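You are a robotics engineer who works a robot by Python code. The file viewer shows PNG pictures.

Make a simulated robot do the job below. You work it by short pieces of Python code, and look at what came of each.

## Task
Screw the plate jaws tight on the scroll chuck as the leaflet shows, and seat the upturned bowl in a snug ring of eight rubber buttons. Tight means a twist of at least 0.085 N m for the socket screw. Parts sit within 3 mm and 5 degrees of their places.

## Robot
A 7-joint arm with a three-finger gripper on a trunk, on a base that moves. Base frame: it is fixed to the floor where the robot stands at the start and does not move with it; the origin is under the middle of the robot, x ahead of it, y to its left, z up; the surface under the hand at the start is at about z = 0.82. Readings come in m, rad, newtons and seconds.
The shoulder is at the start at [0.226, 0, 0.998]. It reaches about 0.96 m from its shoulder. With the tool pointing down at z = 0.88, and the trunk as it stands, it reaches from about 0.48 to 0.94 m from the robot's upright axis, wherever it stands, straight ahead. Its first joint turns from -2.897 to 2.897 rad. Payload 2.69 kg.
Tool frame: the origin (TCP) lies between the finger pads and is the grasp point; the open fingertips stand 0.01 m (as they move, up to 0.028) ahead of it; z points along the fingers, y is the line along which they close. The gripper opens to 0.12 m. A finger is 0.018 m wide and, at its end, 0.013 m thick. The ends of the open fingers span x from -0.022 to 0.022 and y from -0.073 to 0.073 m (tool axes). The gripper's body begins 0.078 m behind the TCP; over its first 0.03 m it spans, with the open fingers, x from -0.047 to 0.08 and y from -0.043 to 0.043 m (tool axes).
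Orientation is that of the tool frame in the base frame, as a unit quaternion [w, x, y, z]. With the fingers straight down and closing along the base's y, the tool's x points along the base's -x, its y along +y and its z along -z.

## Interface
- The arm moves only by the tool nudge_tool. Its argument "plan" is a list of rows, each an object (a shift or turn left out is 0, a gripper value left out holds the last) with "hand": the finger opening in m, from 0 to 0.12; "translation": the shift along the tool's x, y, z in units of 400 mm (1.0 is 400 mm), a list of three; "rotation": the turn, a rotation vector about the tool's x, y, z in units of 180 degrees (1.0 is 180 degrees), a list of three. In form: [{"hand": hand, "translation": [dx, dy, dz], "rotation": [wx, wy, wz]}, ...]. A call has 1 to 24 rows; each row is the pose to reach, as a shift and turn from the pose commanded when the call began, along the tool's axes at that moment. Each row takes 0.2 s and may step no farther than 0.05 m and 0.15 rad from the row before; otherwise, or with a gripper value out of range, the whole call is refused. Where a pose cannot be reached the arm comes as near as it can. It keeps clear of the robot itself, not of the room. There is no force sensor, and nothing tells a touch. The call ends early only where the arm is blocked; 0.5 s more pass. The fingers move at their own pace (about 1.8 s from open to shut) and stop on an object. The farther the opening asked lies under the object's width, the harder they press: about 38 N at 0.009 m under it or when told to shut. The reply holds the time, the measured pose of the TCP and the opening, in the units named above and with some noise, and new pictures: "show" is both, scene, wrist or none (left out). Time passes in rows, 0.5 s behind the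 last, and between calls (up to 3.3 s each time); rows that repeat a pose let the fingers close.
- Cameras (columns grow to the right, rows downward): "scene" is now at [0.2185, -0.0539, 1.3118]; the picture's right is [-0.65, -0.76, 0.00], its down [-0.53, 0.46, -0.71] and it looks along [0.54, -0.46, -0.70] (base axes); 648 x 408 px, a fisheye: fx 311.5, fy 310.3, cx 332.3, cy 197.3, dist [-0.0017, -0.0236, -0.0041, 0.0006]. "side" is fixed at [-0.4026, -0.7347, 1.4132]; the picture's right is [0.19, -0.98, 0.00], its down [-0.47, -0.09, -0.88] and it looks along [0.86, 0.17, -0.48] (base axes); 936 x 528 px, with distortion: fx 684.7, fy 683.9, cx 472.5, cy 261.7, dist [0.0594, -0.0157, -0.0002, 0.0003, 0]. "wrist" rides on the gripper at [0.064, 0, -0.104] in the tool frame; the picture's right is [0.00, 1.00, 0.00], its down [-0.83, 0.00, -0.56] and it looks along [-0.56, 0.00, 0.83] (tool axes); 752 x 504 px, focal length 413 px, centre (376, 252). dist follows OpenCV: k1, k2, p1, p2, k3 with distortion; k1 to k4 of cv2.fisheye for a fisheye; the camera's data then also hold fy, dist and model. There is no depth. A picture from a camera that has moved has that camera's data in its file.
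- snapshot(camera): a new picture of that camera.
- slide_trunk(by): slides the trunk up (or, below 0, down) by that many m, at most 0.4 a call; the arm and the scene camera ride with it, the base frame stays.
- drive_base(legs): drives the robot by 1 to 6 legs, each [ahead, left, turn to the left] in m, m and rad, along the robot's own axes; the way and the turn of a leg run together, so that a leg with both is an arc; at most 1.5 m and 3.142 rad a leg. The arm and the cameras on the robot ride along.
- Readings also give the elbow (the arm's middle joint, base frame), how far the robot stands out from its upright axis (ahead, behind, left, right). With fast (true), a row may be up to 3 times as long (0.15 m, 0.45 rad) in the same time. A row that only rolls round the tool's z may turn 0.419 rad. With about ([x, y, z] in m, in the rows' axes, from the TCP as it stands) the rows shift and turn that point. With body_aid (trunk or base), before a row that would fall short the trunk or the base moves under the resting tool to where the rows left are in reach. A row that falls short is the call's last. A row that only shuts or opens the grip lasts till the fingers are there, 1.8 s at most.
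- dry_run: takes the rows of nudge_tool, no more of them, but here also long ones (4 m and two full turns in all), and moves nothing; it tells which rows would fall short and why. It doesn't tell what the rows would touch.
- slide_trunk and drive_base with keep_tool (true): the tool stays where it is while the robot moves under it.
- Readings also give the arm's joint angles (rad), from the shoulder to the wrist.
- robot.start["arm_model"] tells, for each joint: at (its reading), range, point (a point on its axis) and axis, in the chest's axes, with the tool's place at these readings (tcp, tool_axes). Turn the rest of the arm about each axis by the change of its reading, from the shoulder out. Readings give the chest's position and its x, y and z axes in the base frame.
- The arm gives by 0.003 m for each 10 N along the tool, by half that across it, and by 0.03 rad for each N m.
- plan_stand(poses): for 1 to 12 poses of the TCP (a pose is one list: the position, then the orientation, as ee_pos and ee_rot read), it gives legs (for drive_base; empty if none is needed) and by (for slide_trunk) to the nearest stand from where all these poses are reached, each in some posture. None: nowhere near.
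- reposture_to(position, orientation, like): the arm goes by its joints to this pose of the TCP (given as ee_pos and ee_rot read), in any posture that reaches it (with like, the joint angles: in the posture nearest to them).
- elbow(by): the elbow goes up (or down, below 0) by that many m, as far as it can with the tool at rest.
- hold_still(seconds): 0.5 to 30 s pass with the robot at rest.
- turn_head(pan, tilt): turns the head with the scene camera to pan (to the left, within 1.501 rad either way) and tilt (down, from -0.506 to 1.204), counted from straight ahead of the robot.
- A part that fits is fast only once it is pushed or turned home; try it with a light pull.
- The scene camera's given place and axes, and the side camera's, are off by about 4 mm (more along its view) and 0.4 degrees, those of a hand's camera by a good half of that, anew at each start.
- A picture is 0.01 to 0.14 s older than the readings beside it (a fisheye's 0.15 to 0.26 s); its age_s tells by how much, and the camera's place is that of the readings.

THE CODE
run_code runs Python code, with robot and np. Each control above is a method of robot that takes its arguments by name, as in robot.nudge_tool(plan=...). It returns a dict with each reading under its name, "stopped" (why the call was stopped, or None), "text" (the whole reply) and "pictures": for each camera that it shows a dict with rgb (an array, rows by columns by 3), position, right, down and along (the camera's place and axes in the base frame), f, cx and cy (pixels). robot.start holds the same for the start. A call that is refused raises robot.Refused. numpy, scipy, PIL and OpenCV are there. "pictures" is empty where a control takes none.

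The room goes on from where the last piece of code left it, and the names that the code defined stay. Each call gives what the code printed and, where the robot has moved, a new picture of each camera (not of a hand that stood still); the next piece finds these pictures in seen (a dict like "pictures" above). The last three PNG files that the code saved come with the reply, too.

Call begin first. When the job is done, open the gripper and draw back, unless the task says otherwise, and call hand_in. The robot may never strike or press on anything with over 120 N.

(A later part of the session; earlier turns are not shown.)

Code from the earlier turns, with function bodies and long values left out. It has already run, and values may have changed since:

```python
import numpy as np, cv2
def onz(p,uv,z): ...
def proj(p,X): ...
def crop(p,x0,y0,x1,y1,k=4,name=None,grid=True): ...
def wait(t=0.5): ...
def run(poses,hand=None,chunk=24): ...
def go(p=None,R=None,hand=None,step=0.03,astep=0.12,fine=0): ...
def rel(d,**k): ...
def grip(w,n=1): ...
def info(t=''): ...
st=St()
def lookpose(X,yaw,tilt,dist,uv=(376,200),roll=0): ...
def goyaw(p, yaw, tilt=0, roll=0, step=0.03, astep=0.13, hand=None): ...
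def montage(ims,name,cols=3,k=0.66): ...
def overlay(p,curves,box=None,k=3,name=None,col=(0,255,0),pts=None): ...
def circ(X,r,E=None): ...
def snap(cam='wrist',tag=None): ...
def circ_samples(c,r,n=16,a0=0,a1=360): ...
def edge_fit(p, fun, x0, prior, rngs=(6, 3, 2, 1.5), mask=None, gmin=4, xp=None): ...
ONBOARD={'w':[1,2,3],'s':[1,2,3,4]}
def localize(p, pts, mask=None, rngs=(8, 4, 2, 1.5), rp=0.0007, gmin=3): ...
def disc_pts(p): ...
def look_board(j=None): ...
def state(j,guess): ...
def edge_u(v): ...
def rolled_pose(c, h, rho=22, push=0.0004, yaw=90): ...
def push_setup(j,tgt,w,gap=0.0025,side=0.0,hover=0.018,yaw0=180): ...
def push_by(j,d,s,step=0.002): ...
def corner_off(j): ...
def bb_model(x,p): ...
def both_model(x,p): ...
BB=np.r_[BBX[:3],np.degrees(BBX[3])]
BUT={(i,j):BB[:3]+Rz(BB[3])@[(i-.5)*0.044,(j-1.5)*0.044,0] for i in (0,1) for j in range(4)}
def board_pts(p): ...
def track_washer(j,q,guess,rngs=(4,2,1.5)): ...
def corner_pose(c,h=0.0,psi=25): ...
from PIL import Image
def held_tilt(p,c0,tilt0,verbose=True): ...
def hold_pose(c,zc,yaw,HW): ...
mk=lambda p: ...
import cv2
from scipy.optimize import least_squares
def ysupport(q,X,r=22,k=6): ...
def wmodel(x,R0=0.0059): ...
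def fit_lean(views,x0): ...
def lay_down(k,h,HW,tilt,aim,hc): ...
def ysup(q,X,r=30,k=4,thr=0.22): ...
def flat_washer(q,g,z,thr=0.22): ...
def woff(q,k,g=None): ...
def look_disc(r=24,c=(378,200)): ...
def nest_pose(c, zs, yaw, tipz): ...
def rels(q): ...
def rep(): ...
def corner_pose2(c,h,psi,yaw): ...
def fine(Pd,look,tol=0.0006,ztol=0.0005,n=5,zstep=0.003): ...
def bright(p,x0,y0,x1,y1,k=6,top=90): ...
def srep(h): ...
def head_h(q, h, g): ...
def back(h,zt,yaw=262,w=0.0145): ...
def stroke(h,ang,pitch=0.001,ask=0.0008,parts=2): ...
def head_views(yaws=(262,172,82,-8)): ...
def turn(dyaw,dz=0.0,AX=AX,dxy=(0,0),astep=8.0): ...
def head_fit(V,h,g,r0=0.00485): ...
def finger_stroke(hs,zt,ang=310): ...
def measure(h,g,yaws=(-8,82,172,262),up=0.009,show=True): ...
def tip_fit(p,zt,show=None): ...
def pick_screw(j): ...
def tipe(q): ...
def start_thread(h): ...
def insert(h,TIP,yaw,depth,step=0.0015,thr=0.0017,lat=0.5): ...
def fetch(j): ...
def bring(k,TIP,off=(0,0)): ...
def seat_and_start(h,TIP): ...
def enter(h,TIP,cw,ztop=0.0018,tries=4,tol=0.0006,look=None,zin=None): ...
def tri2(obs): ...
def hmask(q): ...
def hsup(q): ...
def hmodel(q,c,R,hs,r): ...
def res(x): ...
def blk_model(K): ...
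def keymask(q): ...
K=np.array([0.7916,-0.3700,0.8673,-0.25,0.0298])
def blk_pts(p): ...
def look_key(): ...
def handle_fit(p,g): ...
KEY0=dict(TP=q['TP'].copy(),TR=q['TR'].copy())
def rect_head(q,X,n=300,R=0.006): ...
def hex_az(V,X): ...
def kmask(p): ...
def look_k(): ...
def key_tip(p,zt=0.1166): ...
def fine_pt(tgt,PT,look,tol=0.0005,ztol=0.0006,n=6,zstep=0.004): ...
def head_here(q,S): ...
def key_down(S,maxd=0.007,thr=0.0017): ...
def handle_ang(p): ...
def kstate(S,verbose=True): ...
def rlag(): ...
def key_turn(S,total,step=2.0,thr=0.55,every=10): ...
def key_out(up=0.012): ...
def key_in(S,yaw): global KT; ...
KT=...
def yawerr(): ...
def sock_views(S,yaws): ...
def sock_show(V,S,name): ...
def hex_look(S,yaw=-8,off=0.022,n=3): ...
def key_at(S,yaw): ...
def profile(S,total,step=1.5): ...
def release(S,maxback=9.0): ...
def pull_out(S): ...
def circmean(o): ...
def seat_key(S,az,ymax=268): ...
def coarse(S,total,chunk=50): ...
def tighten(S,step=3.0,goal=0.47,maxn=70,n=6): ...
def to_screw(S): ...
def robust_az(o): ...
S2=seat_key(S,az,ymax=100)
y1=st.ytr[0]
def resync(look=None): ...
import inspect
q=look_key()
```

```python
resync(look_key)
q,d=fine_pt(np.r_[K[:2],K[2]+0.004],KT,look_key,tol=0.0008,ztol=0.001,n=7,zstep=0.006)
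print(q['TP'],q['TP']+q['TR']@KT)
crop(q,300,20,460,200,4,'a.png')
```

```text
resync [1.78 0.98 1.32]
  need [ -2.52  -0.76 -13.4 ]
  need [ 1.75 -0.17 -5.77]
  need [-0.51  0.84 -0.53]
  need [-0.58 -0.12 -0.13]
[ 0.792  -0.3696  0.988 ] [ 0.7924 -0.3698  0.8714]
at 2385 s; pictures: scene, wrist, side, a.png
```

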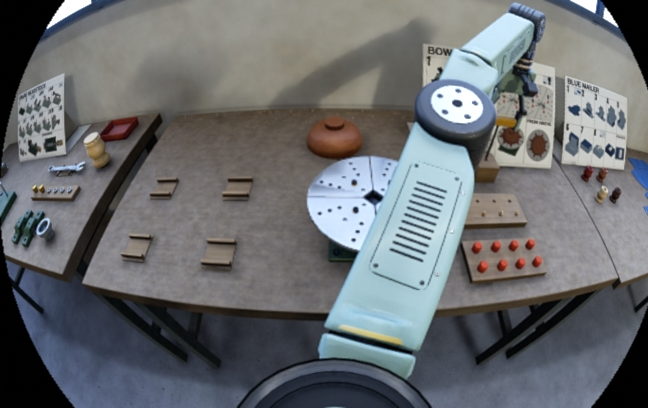

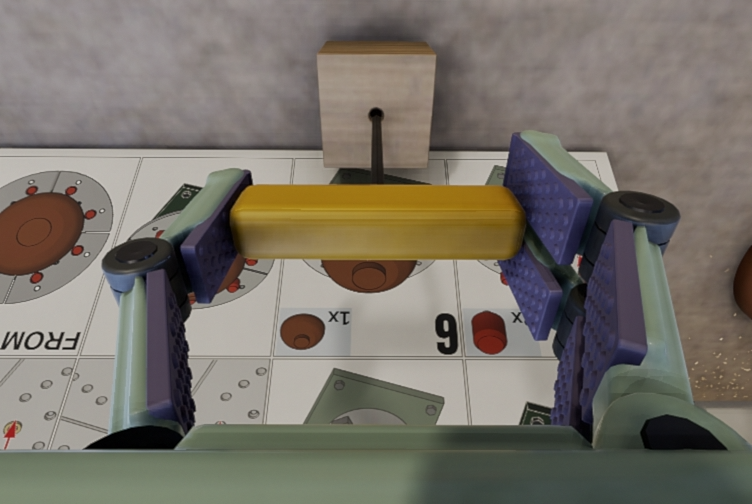

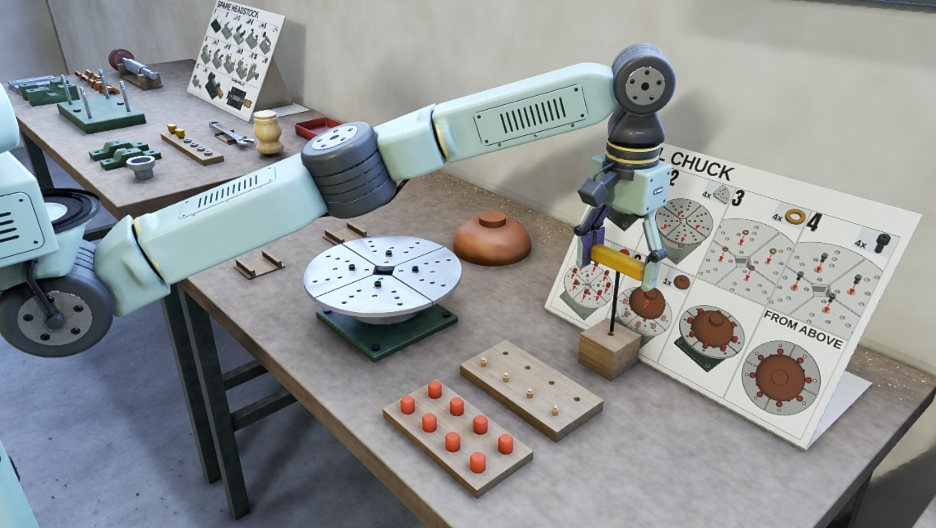

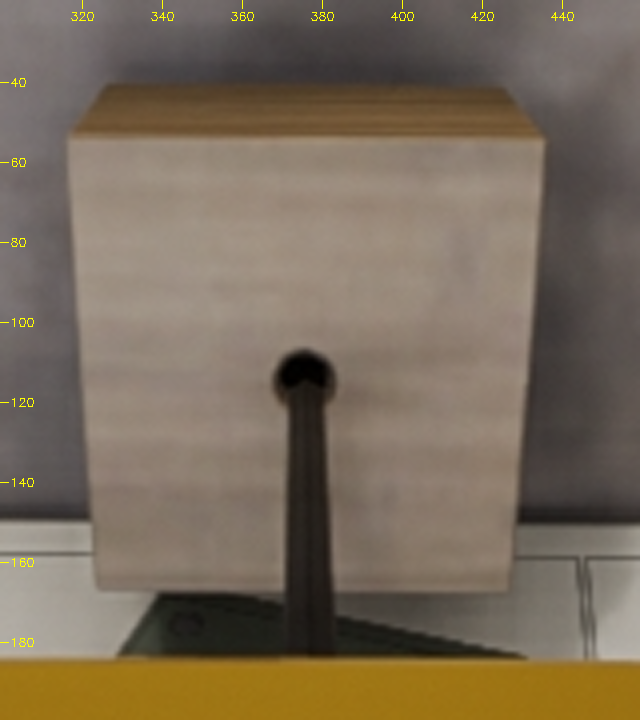

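```python
def lk():
    try:
        q=look_key(); return q['TP'],q
    except AssertionError as e:
        return st.p.copy(),None
P0,q=lk(); c0=st.cp.copy()
for dz in [0.003,0.003,0.003,0.005,0.006,0.006,0.006,0.006,0.004]:
    rel([0,0,-dz],step=0.002); P,q=lk()
    lag=(c0[2]-st.cp[2])-(P0[2]-P[2])
    print(np.round((P-KEY0['TP'])*1e3,2),'lag %.2f'%(lag*1e3), q is not None, st.w)
    if lag>0.0025: break
info()
```

```text
[-0.06 -0.42 45.41] lag 1.67 True 0.0848
[-0.99 -0.35 41.32] lag 0.57 True 0.0848
[-1.11 -0.38 38.22] lag 0.47 True 0.0848
[-0.27  0.22 33.23] lag 0.48 True 0.0848
[-0.45  1.08 27.09] lag 0.34 True 0.0848
[ 0.36  1.13 22.24] lag 1.49 True 0.0848
[-0.2   0.2  15.06] lag 0.31 True 0.0848
[-0.26  0.39  8.59] lag -0.16 True 0.0848
[0.15 1.03 5.22] lag 0.47 True 0.0848
 p [ 0.7927 -0.3703  0.9459] err(mm) [-0.34 -1.37 -1.65] yaw -0.07 z [-0.0044  0.0006 -1.    ] rerr [0.04 0.25 0.13] w 0.0848 q [0.239 1.829 1.503 0.672 1.456 1.817 2.218]
at 2398 s; pictures: scene, wrist, side
```

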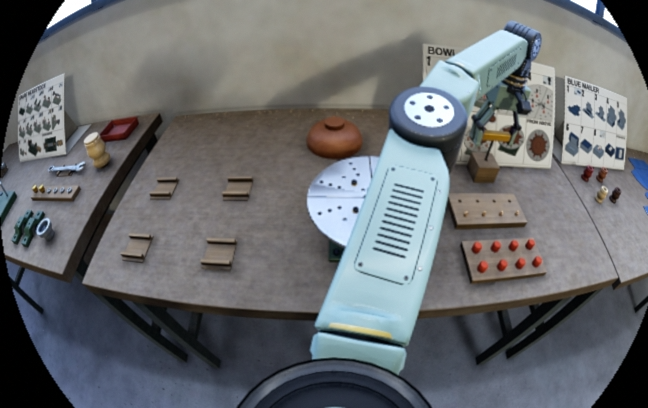

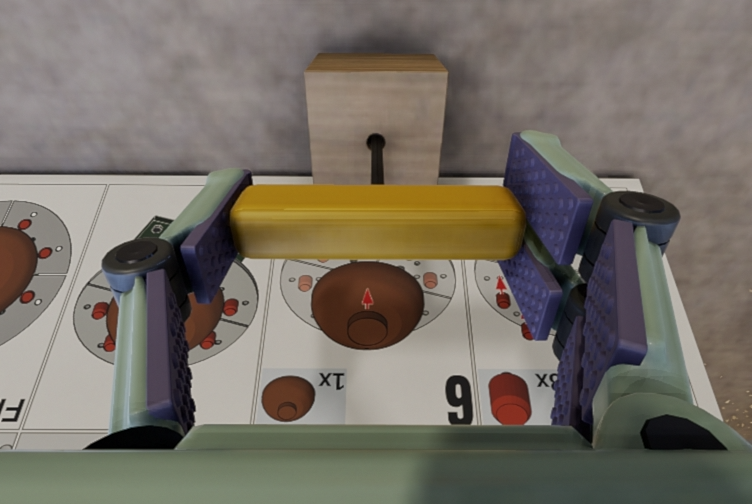

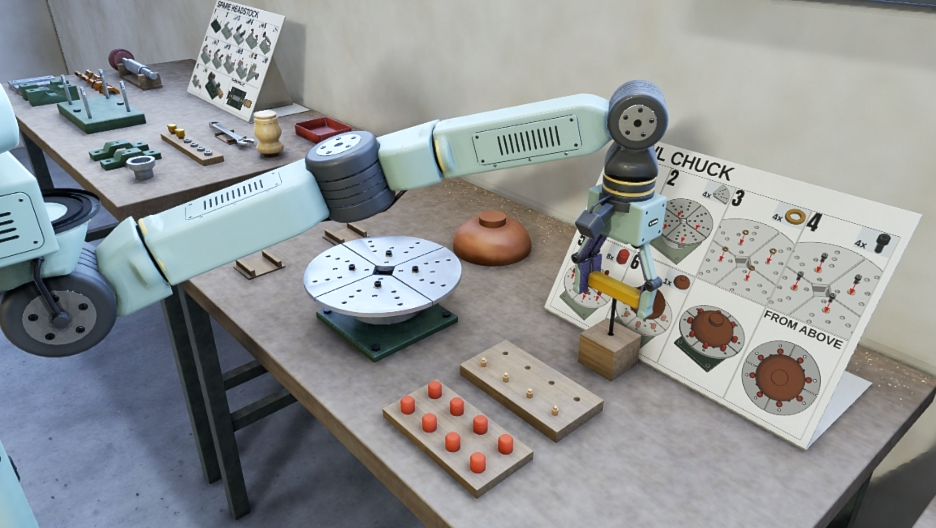

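```python
for dz in [0.002,0.002,0.0015]:
    rel([0,0,-dz],step=0.001); P,q=lk()
    lag=(c0[2]-st.cp[2])-(P0[2]-P[2])
    print(np.round((P-KEY0['TP'])*1e3,2),'lag %.2f'%(lag*1e3), q is not None, st.w)
    if (P-KEY0['TP'])[2]<0.0008: break
grip(0.105); wait(); info()
p=snap(); crop(p,150,20,650,320,2,'a.png')
```

```text
[-0.08  1.08  3.95] lag 1.21 True 0.0848
[-0.21  0.11  1.45] lag 0.70 True 0.0848
[0.35 0.26 0.21] lag 0.96 True 0.0848
 p [ 0.7933 -0.3695  0.9404] err(mm) [ 0.28 -0.53 -1.65] yaw -0.07 z [ 0.0038  0.0013 -1.    ] rerr [ 0.07 -0.22  0.13] w 0.1054 q [0.234 1.822 1.508 0.686 1.461 1.805 2.211]
at 2402 s; pictures: scene, wrist, side, a.png
```

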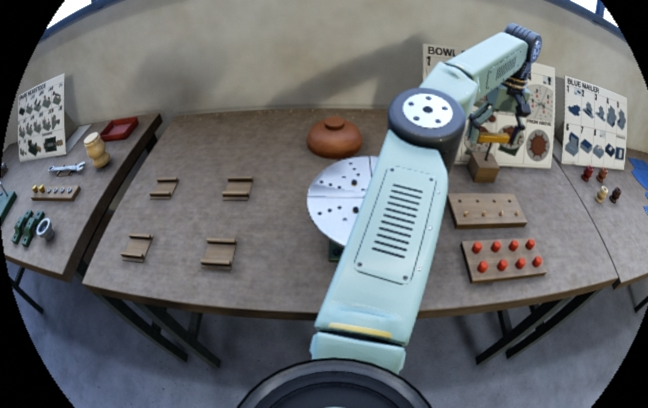

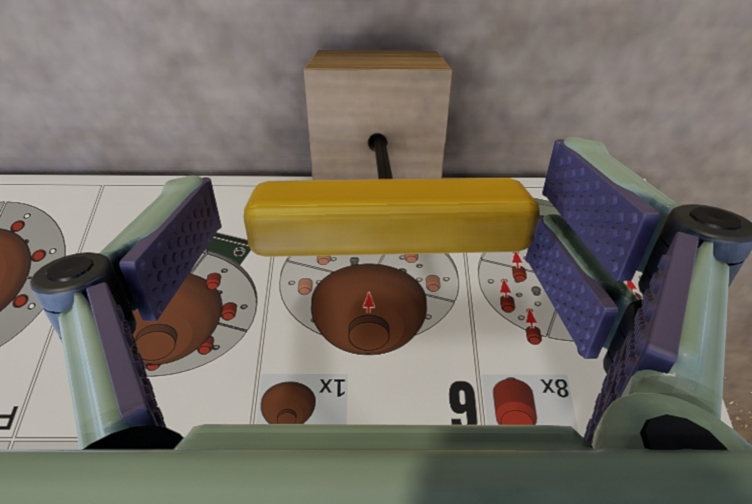

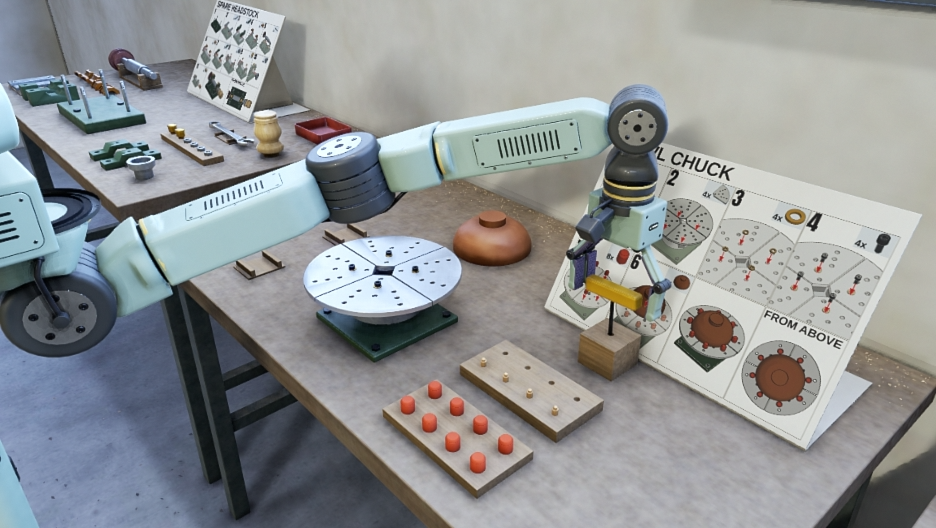

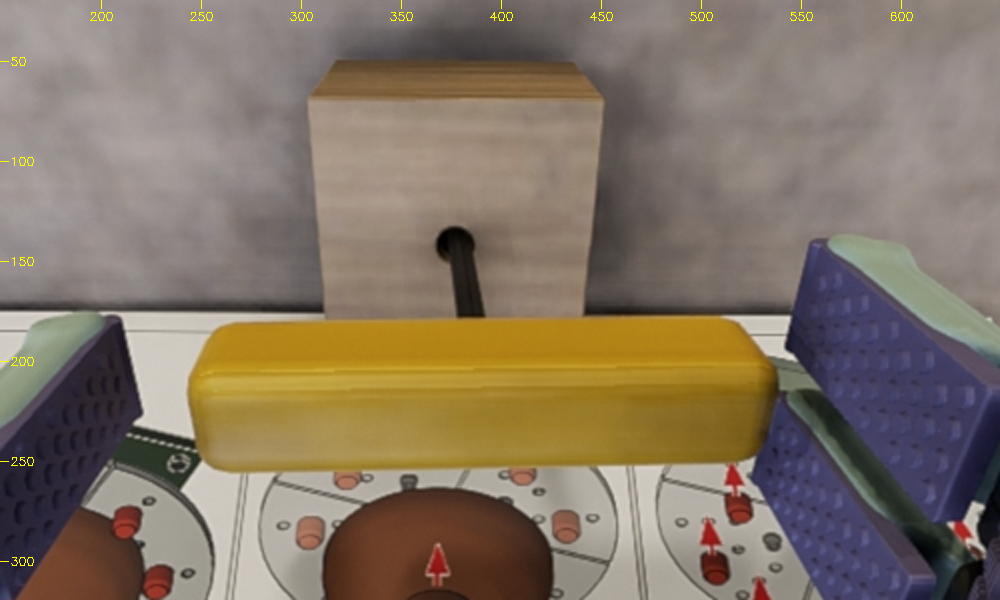

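```python
grip(0.12)
rel([0,0.002,0.01],step=0.005)
go([0.785,-0.366,1.01],step=0.015); wait(); info()
p=snap(); crop(p,150,20,650,320,2,'a.png')
go([0.72,-0.30,1.06],step=0.02); wait(); info()
# candidate look poses for the bowl
for yaw,tilt,dist in [(0,0,0.25),(0,-10,0.25),(0,10,0.25),(0,20,0.25)]:
    P,R=lookpose([0.918,0,0.84],yaw,tilt,dist,uv=(376,150)); print(yaw,tilt,P,R[:,2])
```

```text
p [ 0.7849 -0.3655  1.0086] err(mm) [-0.08  0.46 -1.4 ] yaw -0.07 z [ 0.0038  0.0013 -1.    ] rerr [ 0.07 -0.22  0.13] w 0.1199 q [0.304 1.918 1.499 0.538 1.452 1.904 2.278]
 p [ 0.7203 -0.3006  1.0577] err(mm) [ 0.27 -0.56 -2.3 ] yaw -0.18 z [ 0.0038  0.0013 -1.    ] rerr [ 0.07 -0.22  0.02] w 0.1199 q [-0.052  1.983  1.333  1.107  1.29   1.953  1.993]
0 0 [0.8971 0.     0.9724] [ 0.  0. -1.]
0 -10 [0.9205 0.     0.974 ] [-0.1736  0.     -0.9848]
0 10 [0.8745 0.     0.9668] [ 0.1736  0.     -0.9848]
0 20 [0.8531 0.     0.9573] [ 0.342   0.     -0.9397]
at 2409 s; pictures: scene, wrist, side, a.png
```

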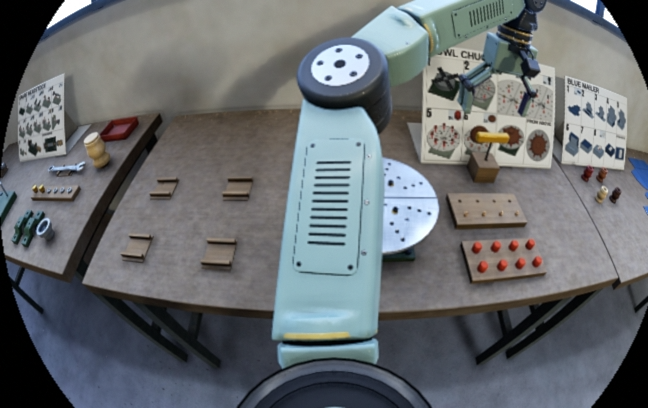

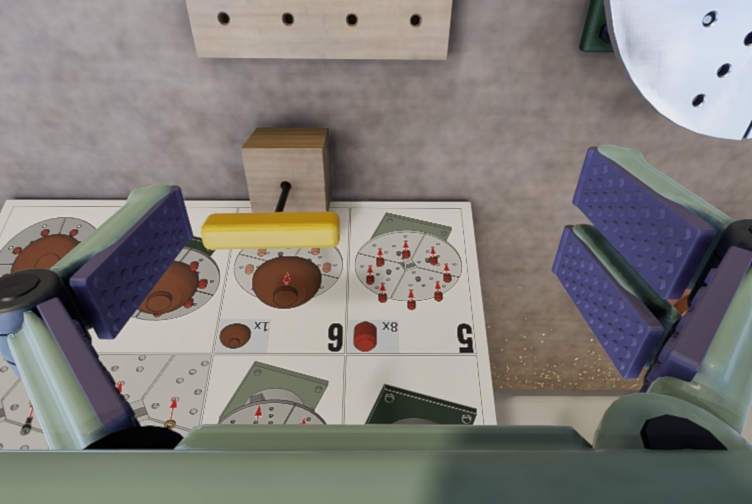

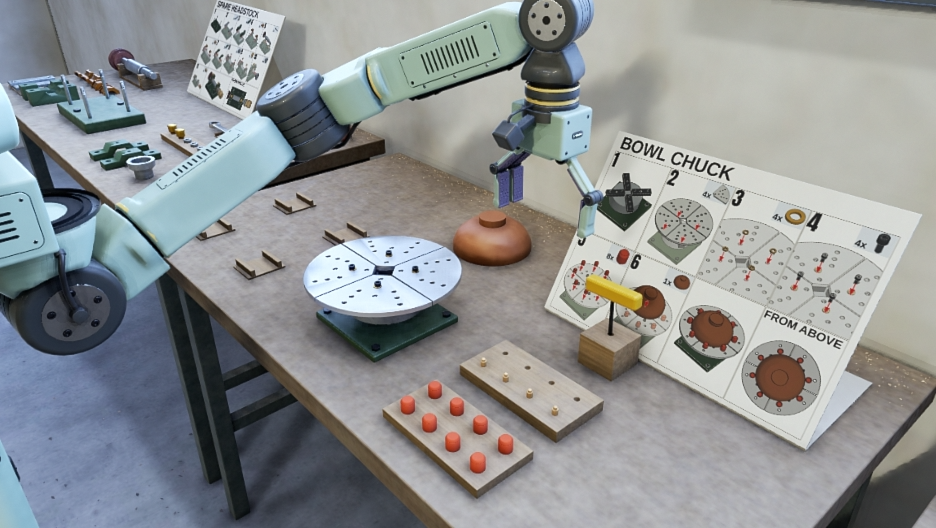

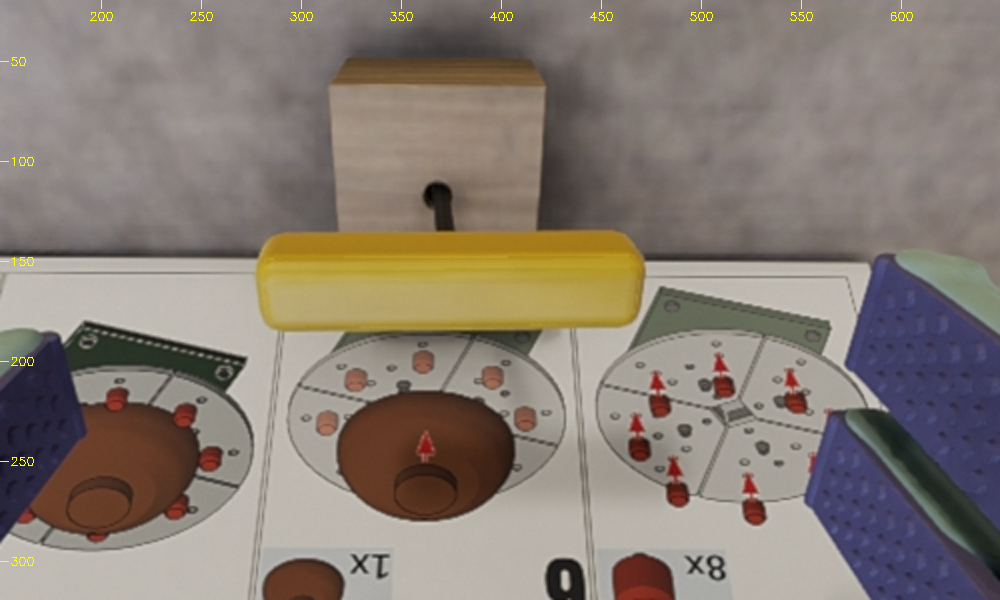

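```python
goyaw([0.76,-0.1,1.06],0,step=0.03)
goyaw([0.80,0.0,1.03],0,step=0.02); wait(); info()
BV=[snap()]
goyaw([0.85,0.0,1.0],0,tilt=5,step=0.02); wait(); info(); BV.append(snap())
goyaw([0.84,0.08,1.0],-30,tilt=5,step=0.02); wait(); info(); BV.append(snap())
goyaw([0.84,-0.07,1.0],30,tilt=5,step=0.02); wait(); info(); BV.append(snap())
montage([Image.fromarray(p['rgb']) for p in BV],'a.png',2,1)
```

```text
p [ 0.8022 -0.0012  1.0298] err(mm) [ 2.19 -1.24 -0.2 ] yaw -0.07 z [ 0.0038  0.0013 -1.    ] rerr [ 0.07 -0.22 -0.07] w 0.1199 q [-0.634  1.92   1.307  1.203  1.326  1.929  2.492]
 p [ 0.8505 -0.0014  0.9979] err(mm) [ 0.51 -1.37 -2.1 ] yaw -0.10 z [ 0.0891  0.0044 -0.996 ] rerr [ 0.26 -0.11 -0.1 ] w 0.1199 q [-0.579  1.88   1.36   1.124  1.428  1.815  2.559]
t: 2416.1
ee_pos: [0.7072, -0.4626, 0.9962]
ee_rot: [0.038, 0.489, 0.871, -0.022]
gripper_width: 0.1199
joint angles: [-0.668, 1.782, 1.215, 1.141, 1.532, 1.892, 3.009]
elbow: [0.5294, -0.1582, 1.0847]
out of reach, approached as far as the arm can: row 5 (row 5: joint 7 at its end (1 is at the shoulder); short by 0.014 m and 0.105 rad)
joints allow a turn about the tool's z of: [0.0, -5.934]
trunk travel left (down, up): [-0.575, 0.038]
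robot x, y, heading: [-0.0008, 0.0026, -0.639]
stands out: [0.891, 0.306, 0.306, 0.306]
chest position: [0.1003, -0.0757, 0.9997]
chest axes: [[0.8032, -0.5957, 0.0002], [0.5957, 0.8032, 0.0001], [-0.0002, 0.0, 1.0]]
head pan, tilt: [0.0, 0.799]
Traceback (most recent call last):
  File "code179", line 5, in <module>
    goyaw([0.84,0.08,1.0],-30,tilt=5,step=0.02); wait(); info(); BV.append(snap())
    ~~~~~^^^^^^^^^^^^^^^^^^^^^^^^^^^^^^^^^^^^^^
  File "code10", line 15, in goyaw
    run([(p0+(p-p0)*t,RT(y0+(yaw-y0)*t,t0+(tilt-t0)*t,r0+(roll-r0)*t)) for t in ts],hand,chunk=20)
    ~~~^^^^^^^^^^^^^^^^^^^^^^^^^^^^^^^^^^^^^^^^^^^^^^^^^^^^^^^^^^^^^^^^^^^^^^^^^^^^^^^^^^^^^^^^^^^
RuntimeError: stopped
at 2416 s; pictures: scene, wrist, side
```

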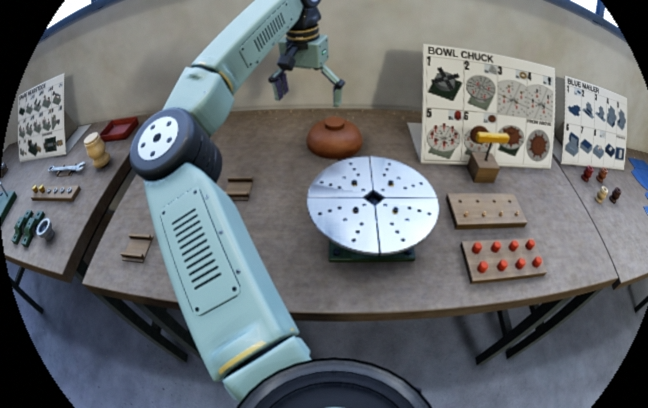

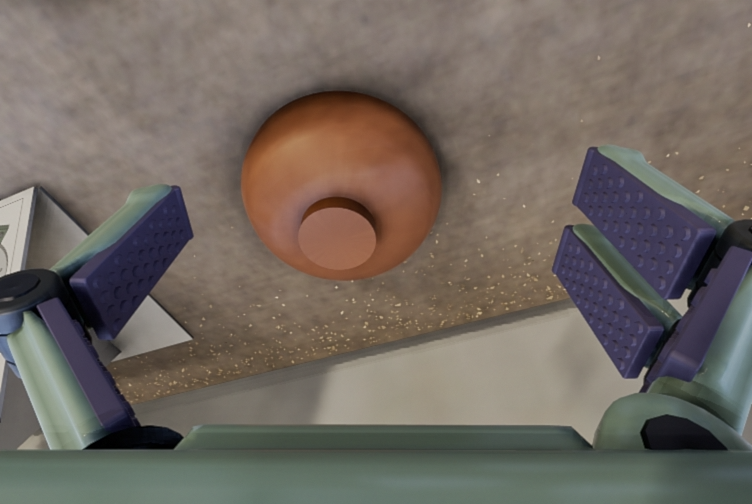

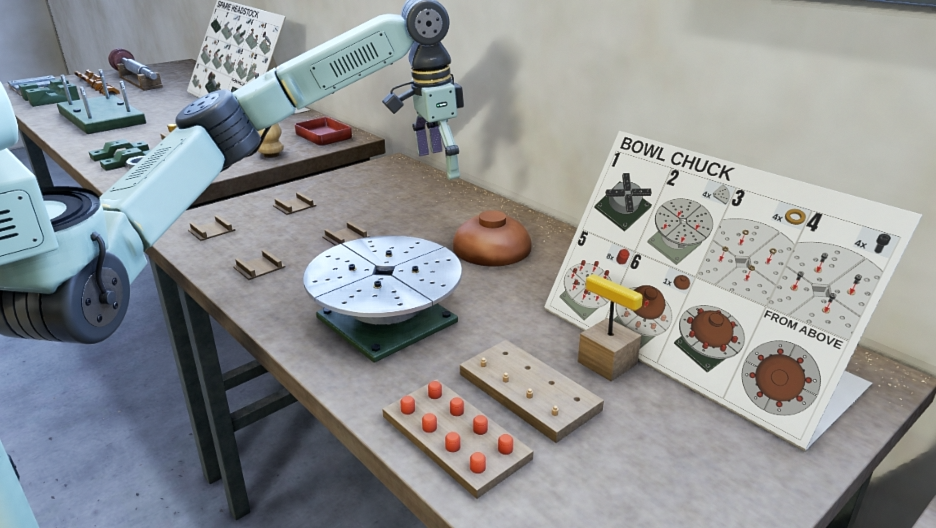

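```python
print(st.cp, st.cR, st.ytr); info(); print([k for k in dir(st) if not k.startswith('_')])
BV.append(snap())
import dis
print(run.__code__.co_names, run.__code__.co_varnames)
```

```text
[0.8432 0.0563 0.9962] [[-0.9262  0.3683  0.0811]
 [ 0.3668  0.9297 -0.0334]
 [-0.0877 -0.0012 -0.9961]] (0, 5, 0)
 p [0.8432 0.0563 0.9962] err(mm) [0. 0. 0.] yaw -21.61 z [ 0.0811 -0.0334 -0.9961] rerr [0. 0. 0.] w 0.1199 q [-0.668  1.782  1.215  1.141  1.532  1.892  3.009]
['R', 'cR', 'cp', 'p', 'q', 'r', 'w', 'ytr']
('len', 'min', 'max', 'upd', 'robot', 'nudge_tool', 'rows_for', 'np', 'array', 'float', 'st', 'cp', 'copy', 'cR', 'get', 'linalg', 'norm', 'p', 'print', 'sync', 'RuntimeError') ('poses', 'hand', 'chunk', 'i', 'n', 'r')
at 2416 s; pictures: none, as the robot has not moved
```

```python
st.ytr=(-21.6,5,0)
goyaw([0.85,-0.02,1.0],10,tilt=5,step=0.02)
goyaw([0.85,-0.07,1.0],45,tilt=5,step=0.02); wait(); info(); BV.append(snap())
goyaw([0.89,-0.05,1.0],80,tilt=0,step=0.02); wait(); info(); BV.append(snap())
montage([Image.fromarray(p['rgb']) for p in BV],'a.png',2,1)
```

```text
p [ 0.8516 -0.0677  1.002 ] err(mm) [1.55 2.29 2.  ] yaw 45.06 z [ 0.0613  0.0666 -0.9959] rerr [0.28 0.02 0.06] w 0.1199 q [-0.396  1.888  1.382  1.026  1.48   1.885  1.7  ]
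 p [ 0.8919 -0.0475  1.001 ] err(mm) [1.88 2.55 1.  ] yaw 80.08 z [-0.0024  0.0038 -1.    ] rerr [0.22 0.14 0.08] w 0.1199 q [-0.223  1.892  1.445  0.585  1.494  1.908  1.358]
Traceback (most recent call last):
  File "code181", line 5, in <module>
    montage([Image.fromarray(p['rgb']) for p in BV],'a.png',2,1)
    ~~~~~~~^^^^^^^^^^^^^^^^^^^^^^^^^^^^^^^^^^^^^^^^^^^^^^^^^^^^^
  File "code11", line 7, in montage
    ims=[cv2.resize(i['rgb'] if isinstance(i,dict) else i,None,fx=k,fy=k,interpolation=cv2.INTER_AREA if k<1 else cv2.INTER_CUBIC) for i in ims]
         ~~~~~~~~~~^^^^^^^^^^^^^^^^^^^^^^^^^^^^^^^^^^^^^^^^^^^^^^^^^^^^^^^^^^^^^^^^^^^^^^^^^^^^^^^^^^^^^^^^^^^^^^^^^^^^^^^^^^^^^^^
cv2.error: OpenCV(4.12.0) :-1: error: (-5:Bad argument) in function 'resize'
> Overload resolution failed:
>  - src is not a numpy array, neither a scalar
>  - Expected Ptr<cv::UMat> for argument 'src'
at 2422 s; pictures: scene, wrist, side
```

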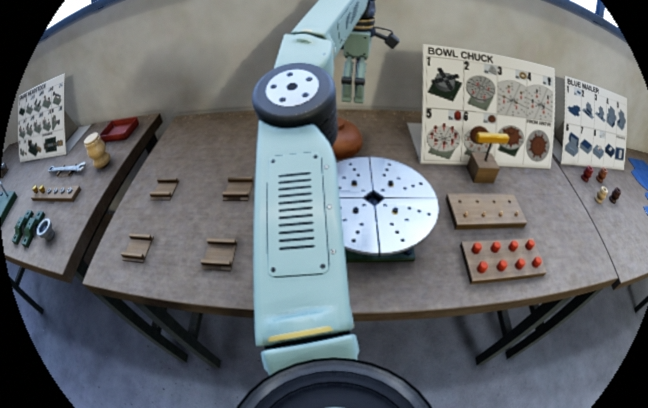

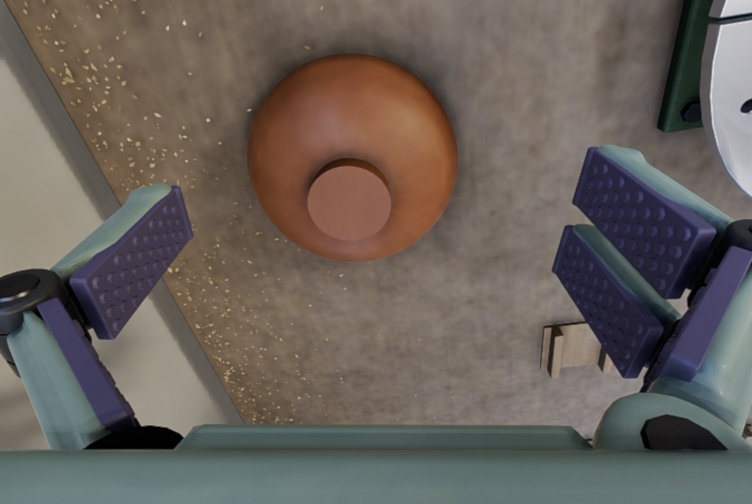

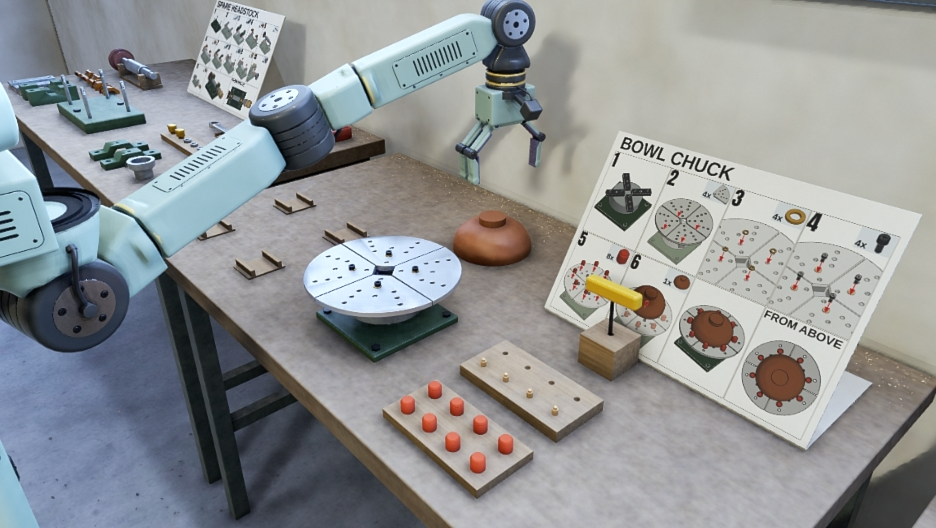

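```python
montage(BV,'a.png',3,0.7)
import inspect
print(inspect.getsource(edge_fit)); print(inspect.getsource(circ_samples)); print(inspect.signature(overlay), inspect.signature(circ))
for p in BV: print(p['position'])
```

```text
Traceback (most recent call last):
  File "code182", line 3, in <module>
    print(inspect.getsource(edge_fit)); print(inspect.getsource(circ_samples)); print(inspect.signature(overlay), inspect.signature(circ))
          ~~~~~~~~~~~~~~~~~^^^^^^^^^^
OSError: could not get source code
at 2422 s; pictures: a.png
```

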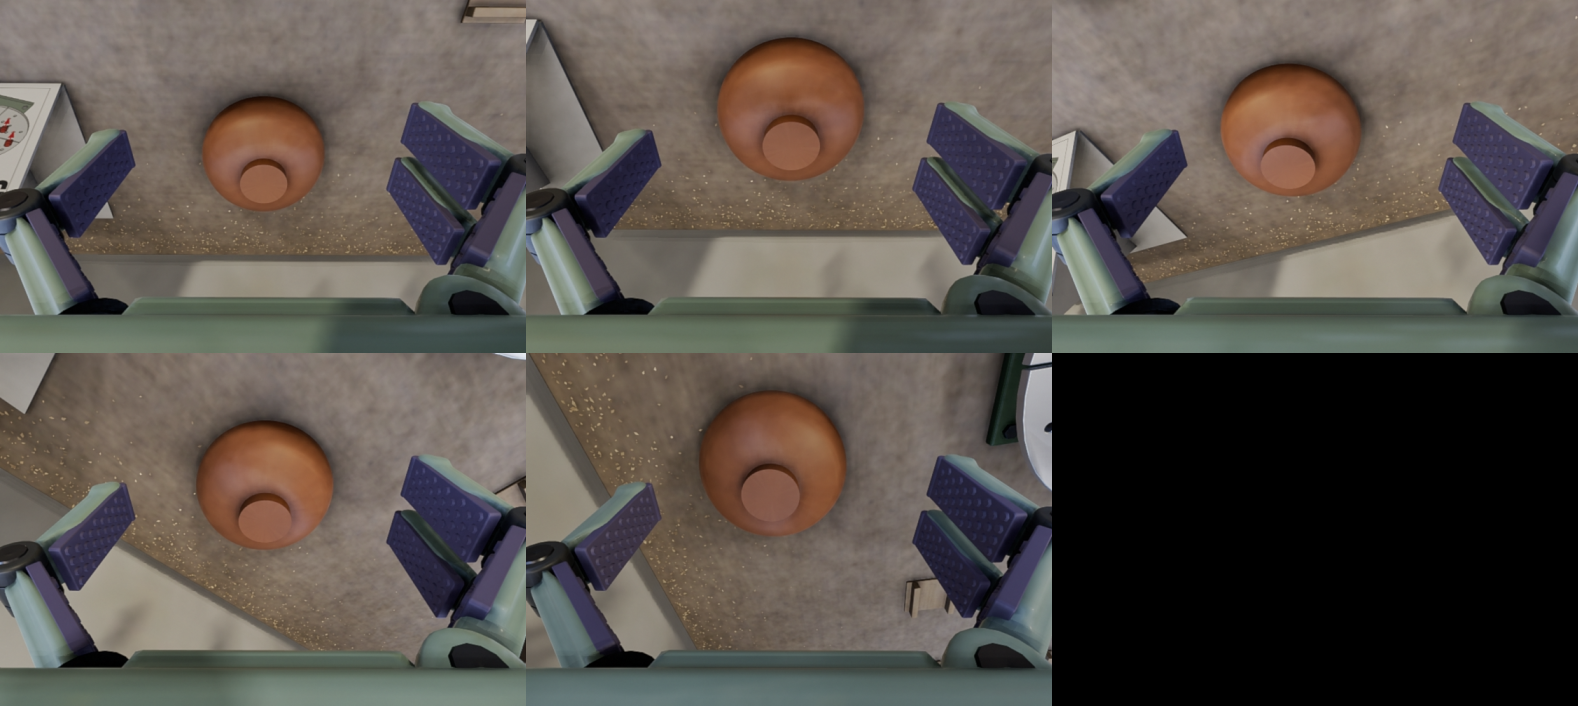

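```python
from scipy import ndimage as ndi
def sub_contour(F,c0,r0,r1,thr=None,n=120):
    out=[]
    for a in np.linspace(0,2*np.pi,n,endpoint=False):
        rs=np.arange(r0,r1,0.25); xs=c0[0]+rs*np.cos(a); ys=c0[1]+rs*np.sin(a)
        v=ndi.map_coordinates(F,[ys,xs],order=1)
        g=-np.gradient(ndi.gaussian_filter1d(v,3))
        i=np.argmax(g); out.append([xs[i],ys[i],g[i]])
    return np.array(out)
OUT=[]
for p in BV:
    im=p['rgb'].astype(float); F=(im[...,0]-im[...,1])/(im[...,0]+im[...,1]+20)
    m=ndi.binary_fill_holes(ndi.binary_opening(ndi.gaussian_filter(F,1)>0.15,iterations=2)); lab,n=ndi.label(m); i=np.argmax(np.bincount(lab.ravel())[1:])+1
    yy,xx=np.nonzero(lab==i); c=(xx.mean(),yy.mean()); r=np.sqrt(len(xx)/np.pi)
    o=sub_contour(F,c,r-14,r+14); OUT.append(o); print(c,r)
ims=[]
for p,o in zip(BV,OUT):
    im=cv2.resize(p['rgb'],None,fx=2,fy=2,interpolation=cv2.INTER_CUBIC)
    for x,y,g in o: cv2.circle(im,(int(round(2*x+.5)),int(round(2*y+.5))),1,(0,255,0),-1)
    ims.append(im[80:640,440:1000])
montage(ims,'a.png',3,1)
```

```text
(np.float64(375.71437455579246), np.float64(218.84981343283582)) 84.65100210729638
(np.float64(377.67127500746494), np.float64(155.2740519558077)) 103.24823527932645
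(np.float64(340.85110318848376), np.float64(184.90521996502085)) 97.28303827500693
(np.float64(377.5741520178262), np.float64(187.78053266367206)) 94.86609200380457
(np.float64(352.148611151678), np.float64(157.16000233665332)) 104.39336939324471
at 2422 s; pictures: a.png
```

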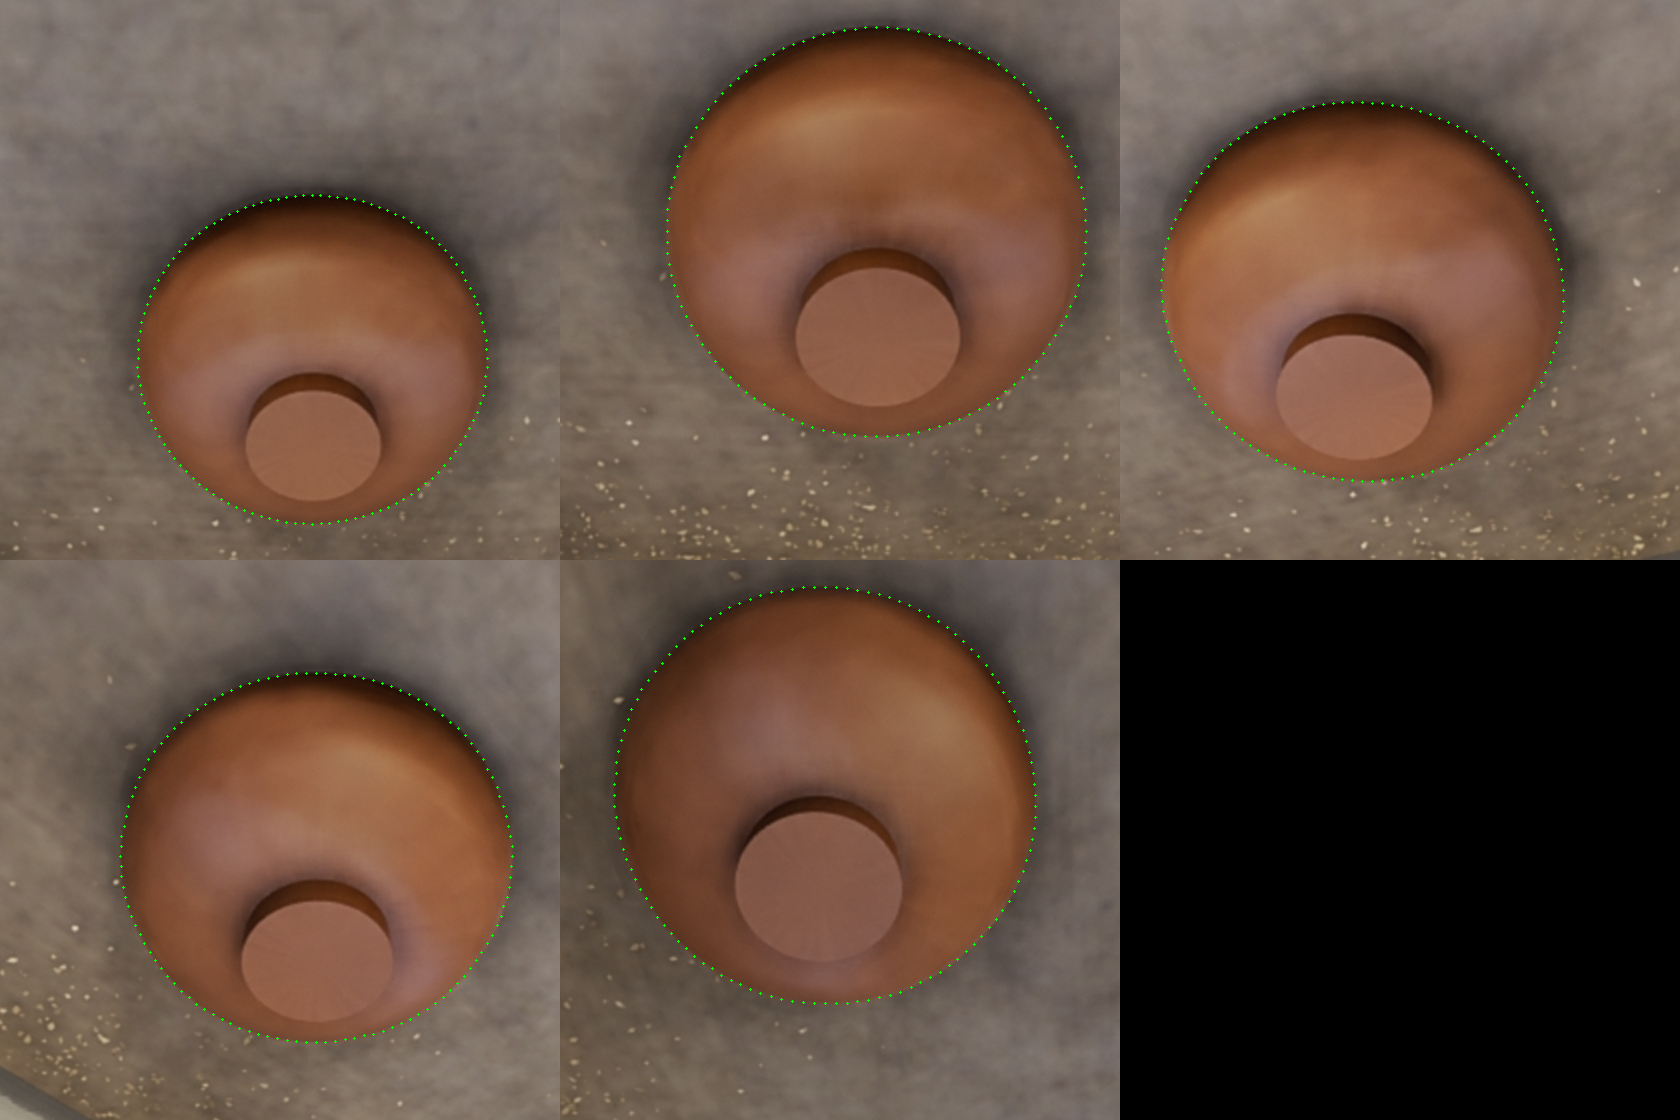

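```python
for p,o in zip(BV,OUT):
    sel=o[np.arange(120)[(np.arange(120)>=66)&(np.arange(120)<=114)]]
    X=np.array([onz(p,(x,y),0.820) for x,y,g in sel])
    f=least_squares(lambda x:np.hypot(X[:,0]-x[0],X[:,1]-x[1])-x[2],[0.918,0,0.074]); print('rim',np.round(f.x*1e3,2),np.round(f.fun.std()*1e3,2))
# silhouettes: profile r(z) as min distance of rays from axis
def ray(p,uv):
    a=onz(p,uv,0.82); return p['position'],a
# foot
def foot_fit(p,x0):
    def fun(x):
        X,T=circ_samples(np.array([x[0],x[1],x[2]]),x[3],n=48); return p,X,T
    return edge_fit(p,fun,np.array(x0),[0.01,0.01,0.00001,0.01],rngs=(8,4,2,1.5),gmin=2)
c=tri2([(BV[0],(376.5,262.5)),(BV[1],(379,208)),(BV[2],(337,238)),(BV[3],(378,240.5)),(BV[4],(349,203))]); print(c)
c=c[0] if isinstance(c,tuple) else c
for p in BV:
    x,I=foot_fit(p,[c[0],c[1],c[2],0.023]); print('foot',np.round(x*1e3,2),I['inl'],I['med'])
```

```text
rim [917.14   0.9   74.3 ] 0.13
rim [915.59   0.3   74.94] 0.18
rim [915.53  -0.73  73.93] 0.22
rim [916.2    0.69  74.  ] 0.1
rim [914.64   1.98  74.6 ] 0.26
Traceback (most recent call last):
  File "code184", line 7, in ray
    a=onz(p,uv,0.82); return p['position'],a
  File "code184", line 7, in ray
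    a=onz(p,uv,0.82); return p['position'],a
  File "code184", line 7, in ray
    a=onz(p,uv,0.82); return p['position'],a
RecursionError: maximum recursion depth exceeded
at 2422 s; pictures: none, as the robot has not moved
```

```python
import dis
dis.dis(onz); dis.dis(proj)
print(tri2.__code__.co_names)
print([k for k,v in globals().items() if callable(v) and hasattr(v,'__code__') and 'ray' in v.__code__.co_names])
print({k:(v if k!='rgb' else None) for k,v in BV[0].items()})
```

```text
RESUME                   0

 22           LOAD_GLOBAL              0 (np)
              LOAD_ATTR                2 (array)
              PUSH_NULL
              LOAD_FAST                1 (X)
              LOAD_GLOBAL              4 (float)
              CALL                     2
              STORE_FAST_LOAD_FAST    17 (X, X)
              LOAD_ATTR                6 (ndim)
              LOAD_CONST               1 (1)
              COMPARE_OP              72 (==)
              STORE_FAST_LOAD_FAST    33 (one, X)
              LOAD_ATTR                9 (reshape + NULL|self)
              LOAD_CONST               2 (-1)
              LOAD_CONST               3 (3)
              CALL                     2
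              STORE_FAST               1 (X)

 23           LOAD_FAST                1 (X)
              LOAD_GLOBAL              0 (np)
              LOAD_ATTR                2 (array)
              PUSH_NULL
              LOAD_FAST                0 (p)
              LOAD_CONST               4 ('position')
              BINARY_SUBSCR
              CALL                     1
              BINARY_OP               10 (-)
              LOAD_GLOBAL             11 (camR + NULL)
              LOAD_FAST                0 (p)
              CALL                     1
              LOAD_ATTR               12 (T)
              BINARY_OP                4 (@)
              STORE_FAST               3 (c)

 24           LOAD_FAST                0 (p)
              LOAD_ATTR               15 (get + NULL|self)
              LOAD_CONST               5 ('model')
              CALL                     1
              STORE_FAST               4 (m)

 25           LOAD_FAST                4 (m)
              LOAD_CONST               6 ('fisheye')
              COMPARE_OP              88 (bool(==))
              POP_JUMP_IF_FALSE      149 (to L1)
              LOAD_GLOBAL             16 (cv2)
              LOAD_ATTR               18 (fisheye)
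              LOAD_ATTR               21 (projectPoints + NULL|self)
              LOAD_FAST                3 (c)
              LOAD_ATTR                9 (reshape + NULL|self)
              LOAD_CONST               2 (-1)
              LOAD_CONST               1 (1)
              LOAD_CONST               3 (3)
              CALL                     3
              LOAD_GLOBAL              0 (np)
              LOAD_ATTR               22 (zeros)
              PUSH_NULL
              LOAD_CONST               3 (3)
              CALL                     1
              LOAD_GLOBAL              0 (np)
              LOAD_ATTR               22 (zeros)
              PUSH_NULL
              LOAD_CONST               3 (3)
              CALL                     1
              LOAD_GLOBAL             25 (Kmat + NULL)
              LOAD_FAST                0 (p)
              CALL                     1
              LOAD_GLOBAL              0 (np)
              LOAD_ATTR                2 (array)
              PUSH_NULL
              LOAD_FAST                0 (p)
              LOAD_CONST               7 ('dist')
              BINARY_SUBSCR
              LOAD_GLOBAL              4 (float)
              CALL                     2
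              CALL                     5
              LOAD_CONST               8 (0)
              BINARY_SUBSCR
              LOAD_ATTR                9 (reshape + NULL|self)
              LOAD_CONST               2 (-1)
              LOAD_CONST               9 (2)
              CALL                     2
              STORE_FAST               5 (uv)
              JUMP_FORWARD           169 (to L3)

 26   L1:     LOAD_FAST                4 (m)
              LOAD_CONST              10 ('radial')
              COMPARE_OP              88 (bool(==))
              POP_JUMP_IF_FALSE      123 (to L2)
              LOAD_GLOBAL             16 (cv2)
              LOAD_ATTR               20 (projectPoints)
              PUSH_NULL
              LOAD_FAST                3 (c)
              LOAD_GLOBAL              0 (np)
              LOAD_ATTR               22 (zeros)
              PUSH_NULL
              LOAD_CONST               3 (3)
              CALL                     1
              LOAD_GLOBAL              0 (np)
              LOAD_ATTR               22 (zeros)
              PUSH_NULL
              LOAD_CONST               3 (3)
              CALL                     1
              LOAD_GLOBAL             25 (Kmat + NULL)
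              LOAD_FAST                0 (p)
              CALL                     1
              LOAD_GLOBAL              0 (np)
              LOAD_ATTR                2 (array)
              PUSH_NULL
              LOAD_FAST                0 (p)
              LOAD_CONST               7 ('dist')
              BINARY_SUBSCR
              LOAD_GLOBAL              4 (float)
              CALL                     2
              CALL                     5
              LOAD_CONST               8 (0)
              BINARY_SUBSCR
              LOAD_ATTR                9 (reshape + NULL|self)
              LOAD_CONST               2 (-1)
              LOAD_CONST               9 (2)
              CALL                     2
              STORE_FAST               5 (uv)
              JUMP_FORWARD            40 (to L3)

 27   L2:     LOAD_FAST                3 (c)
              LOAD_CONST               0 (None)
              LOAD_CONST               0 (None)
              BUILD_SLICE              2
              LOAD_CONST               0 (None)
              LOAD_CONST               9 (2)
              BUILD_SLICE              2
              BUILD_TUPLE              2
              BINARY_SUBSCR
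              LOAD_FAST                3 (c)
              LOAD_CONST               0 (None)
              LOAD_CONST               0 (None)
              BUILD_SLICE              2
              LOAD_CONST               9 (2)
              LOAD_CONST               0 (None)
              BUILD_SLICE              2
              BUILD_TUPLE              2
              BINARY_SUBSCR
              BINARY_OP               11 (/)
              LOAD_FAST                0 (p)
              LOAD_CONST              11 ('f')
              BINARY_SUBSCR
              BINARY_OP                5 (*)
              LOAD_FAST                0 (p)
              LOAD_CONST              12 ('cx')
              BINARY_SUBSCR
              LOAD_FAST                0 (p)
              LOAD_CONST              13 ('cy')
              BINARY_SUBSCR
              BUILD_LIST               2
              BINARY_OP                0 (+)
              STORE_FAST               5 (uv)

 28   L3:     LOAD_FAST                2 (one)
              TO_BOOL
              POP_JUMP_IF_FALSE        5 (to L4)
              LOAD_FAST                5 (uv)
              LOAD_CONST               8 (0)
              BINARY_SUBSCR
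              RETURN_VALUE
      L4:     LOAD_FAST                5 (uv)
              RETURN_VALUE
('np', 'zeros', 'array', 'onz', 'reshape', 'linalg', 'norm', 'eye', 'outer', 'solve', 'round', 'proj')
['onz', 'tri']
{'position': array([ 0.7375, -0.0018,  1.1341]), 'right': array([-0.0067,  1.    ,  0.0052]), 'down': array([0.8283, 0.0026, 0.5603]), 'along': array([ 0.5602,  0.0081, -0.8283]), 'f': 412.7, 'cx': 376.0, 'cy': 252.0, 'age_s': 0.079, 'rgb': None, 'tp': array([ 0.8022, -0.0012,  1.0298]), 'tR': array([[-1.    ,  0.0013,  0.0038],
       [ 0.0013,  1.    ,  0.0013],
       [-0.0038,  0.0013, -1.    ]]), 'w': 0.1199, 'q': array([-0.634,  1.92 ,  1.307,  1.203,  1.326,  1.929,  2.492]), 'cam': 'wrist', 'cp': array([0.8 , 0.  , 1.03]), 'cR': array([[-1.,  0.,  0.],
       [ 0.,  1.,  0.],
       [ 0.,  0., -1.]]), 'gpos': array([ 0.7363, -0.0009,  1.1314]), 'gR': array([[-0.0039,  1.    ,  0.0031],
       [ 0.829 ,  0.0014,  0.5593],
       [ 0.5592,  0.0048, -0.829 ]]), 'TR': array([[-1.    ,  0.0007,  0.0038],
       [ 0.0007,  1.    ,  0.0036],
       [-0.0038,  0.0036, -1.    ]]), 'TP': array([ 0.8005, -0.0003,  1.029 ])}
at 2422 s; pictures: none, as the robot has not moved
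```

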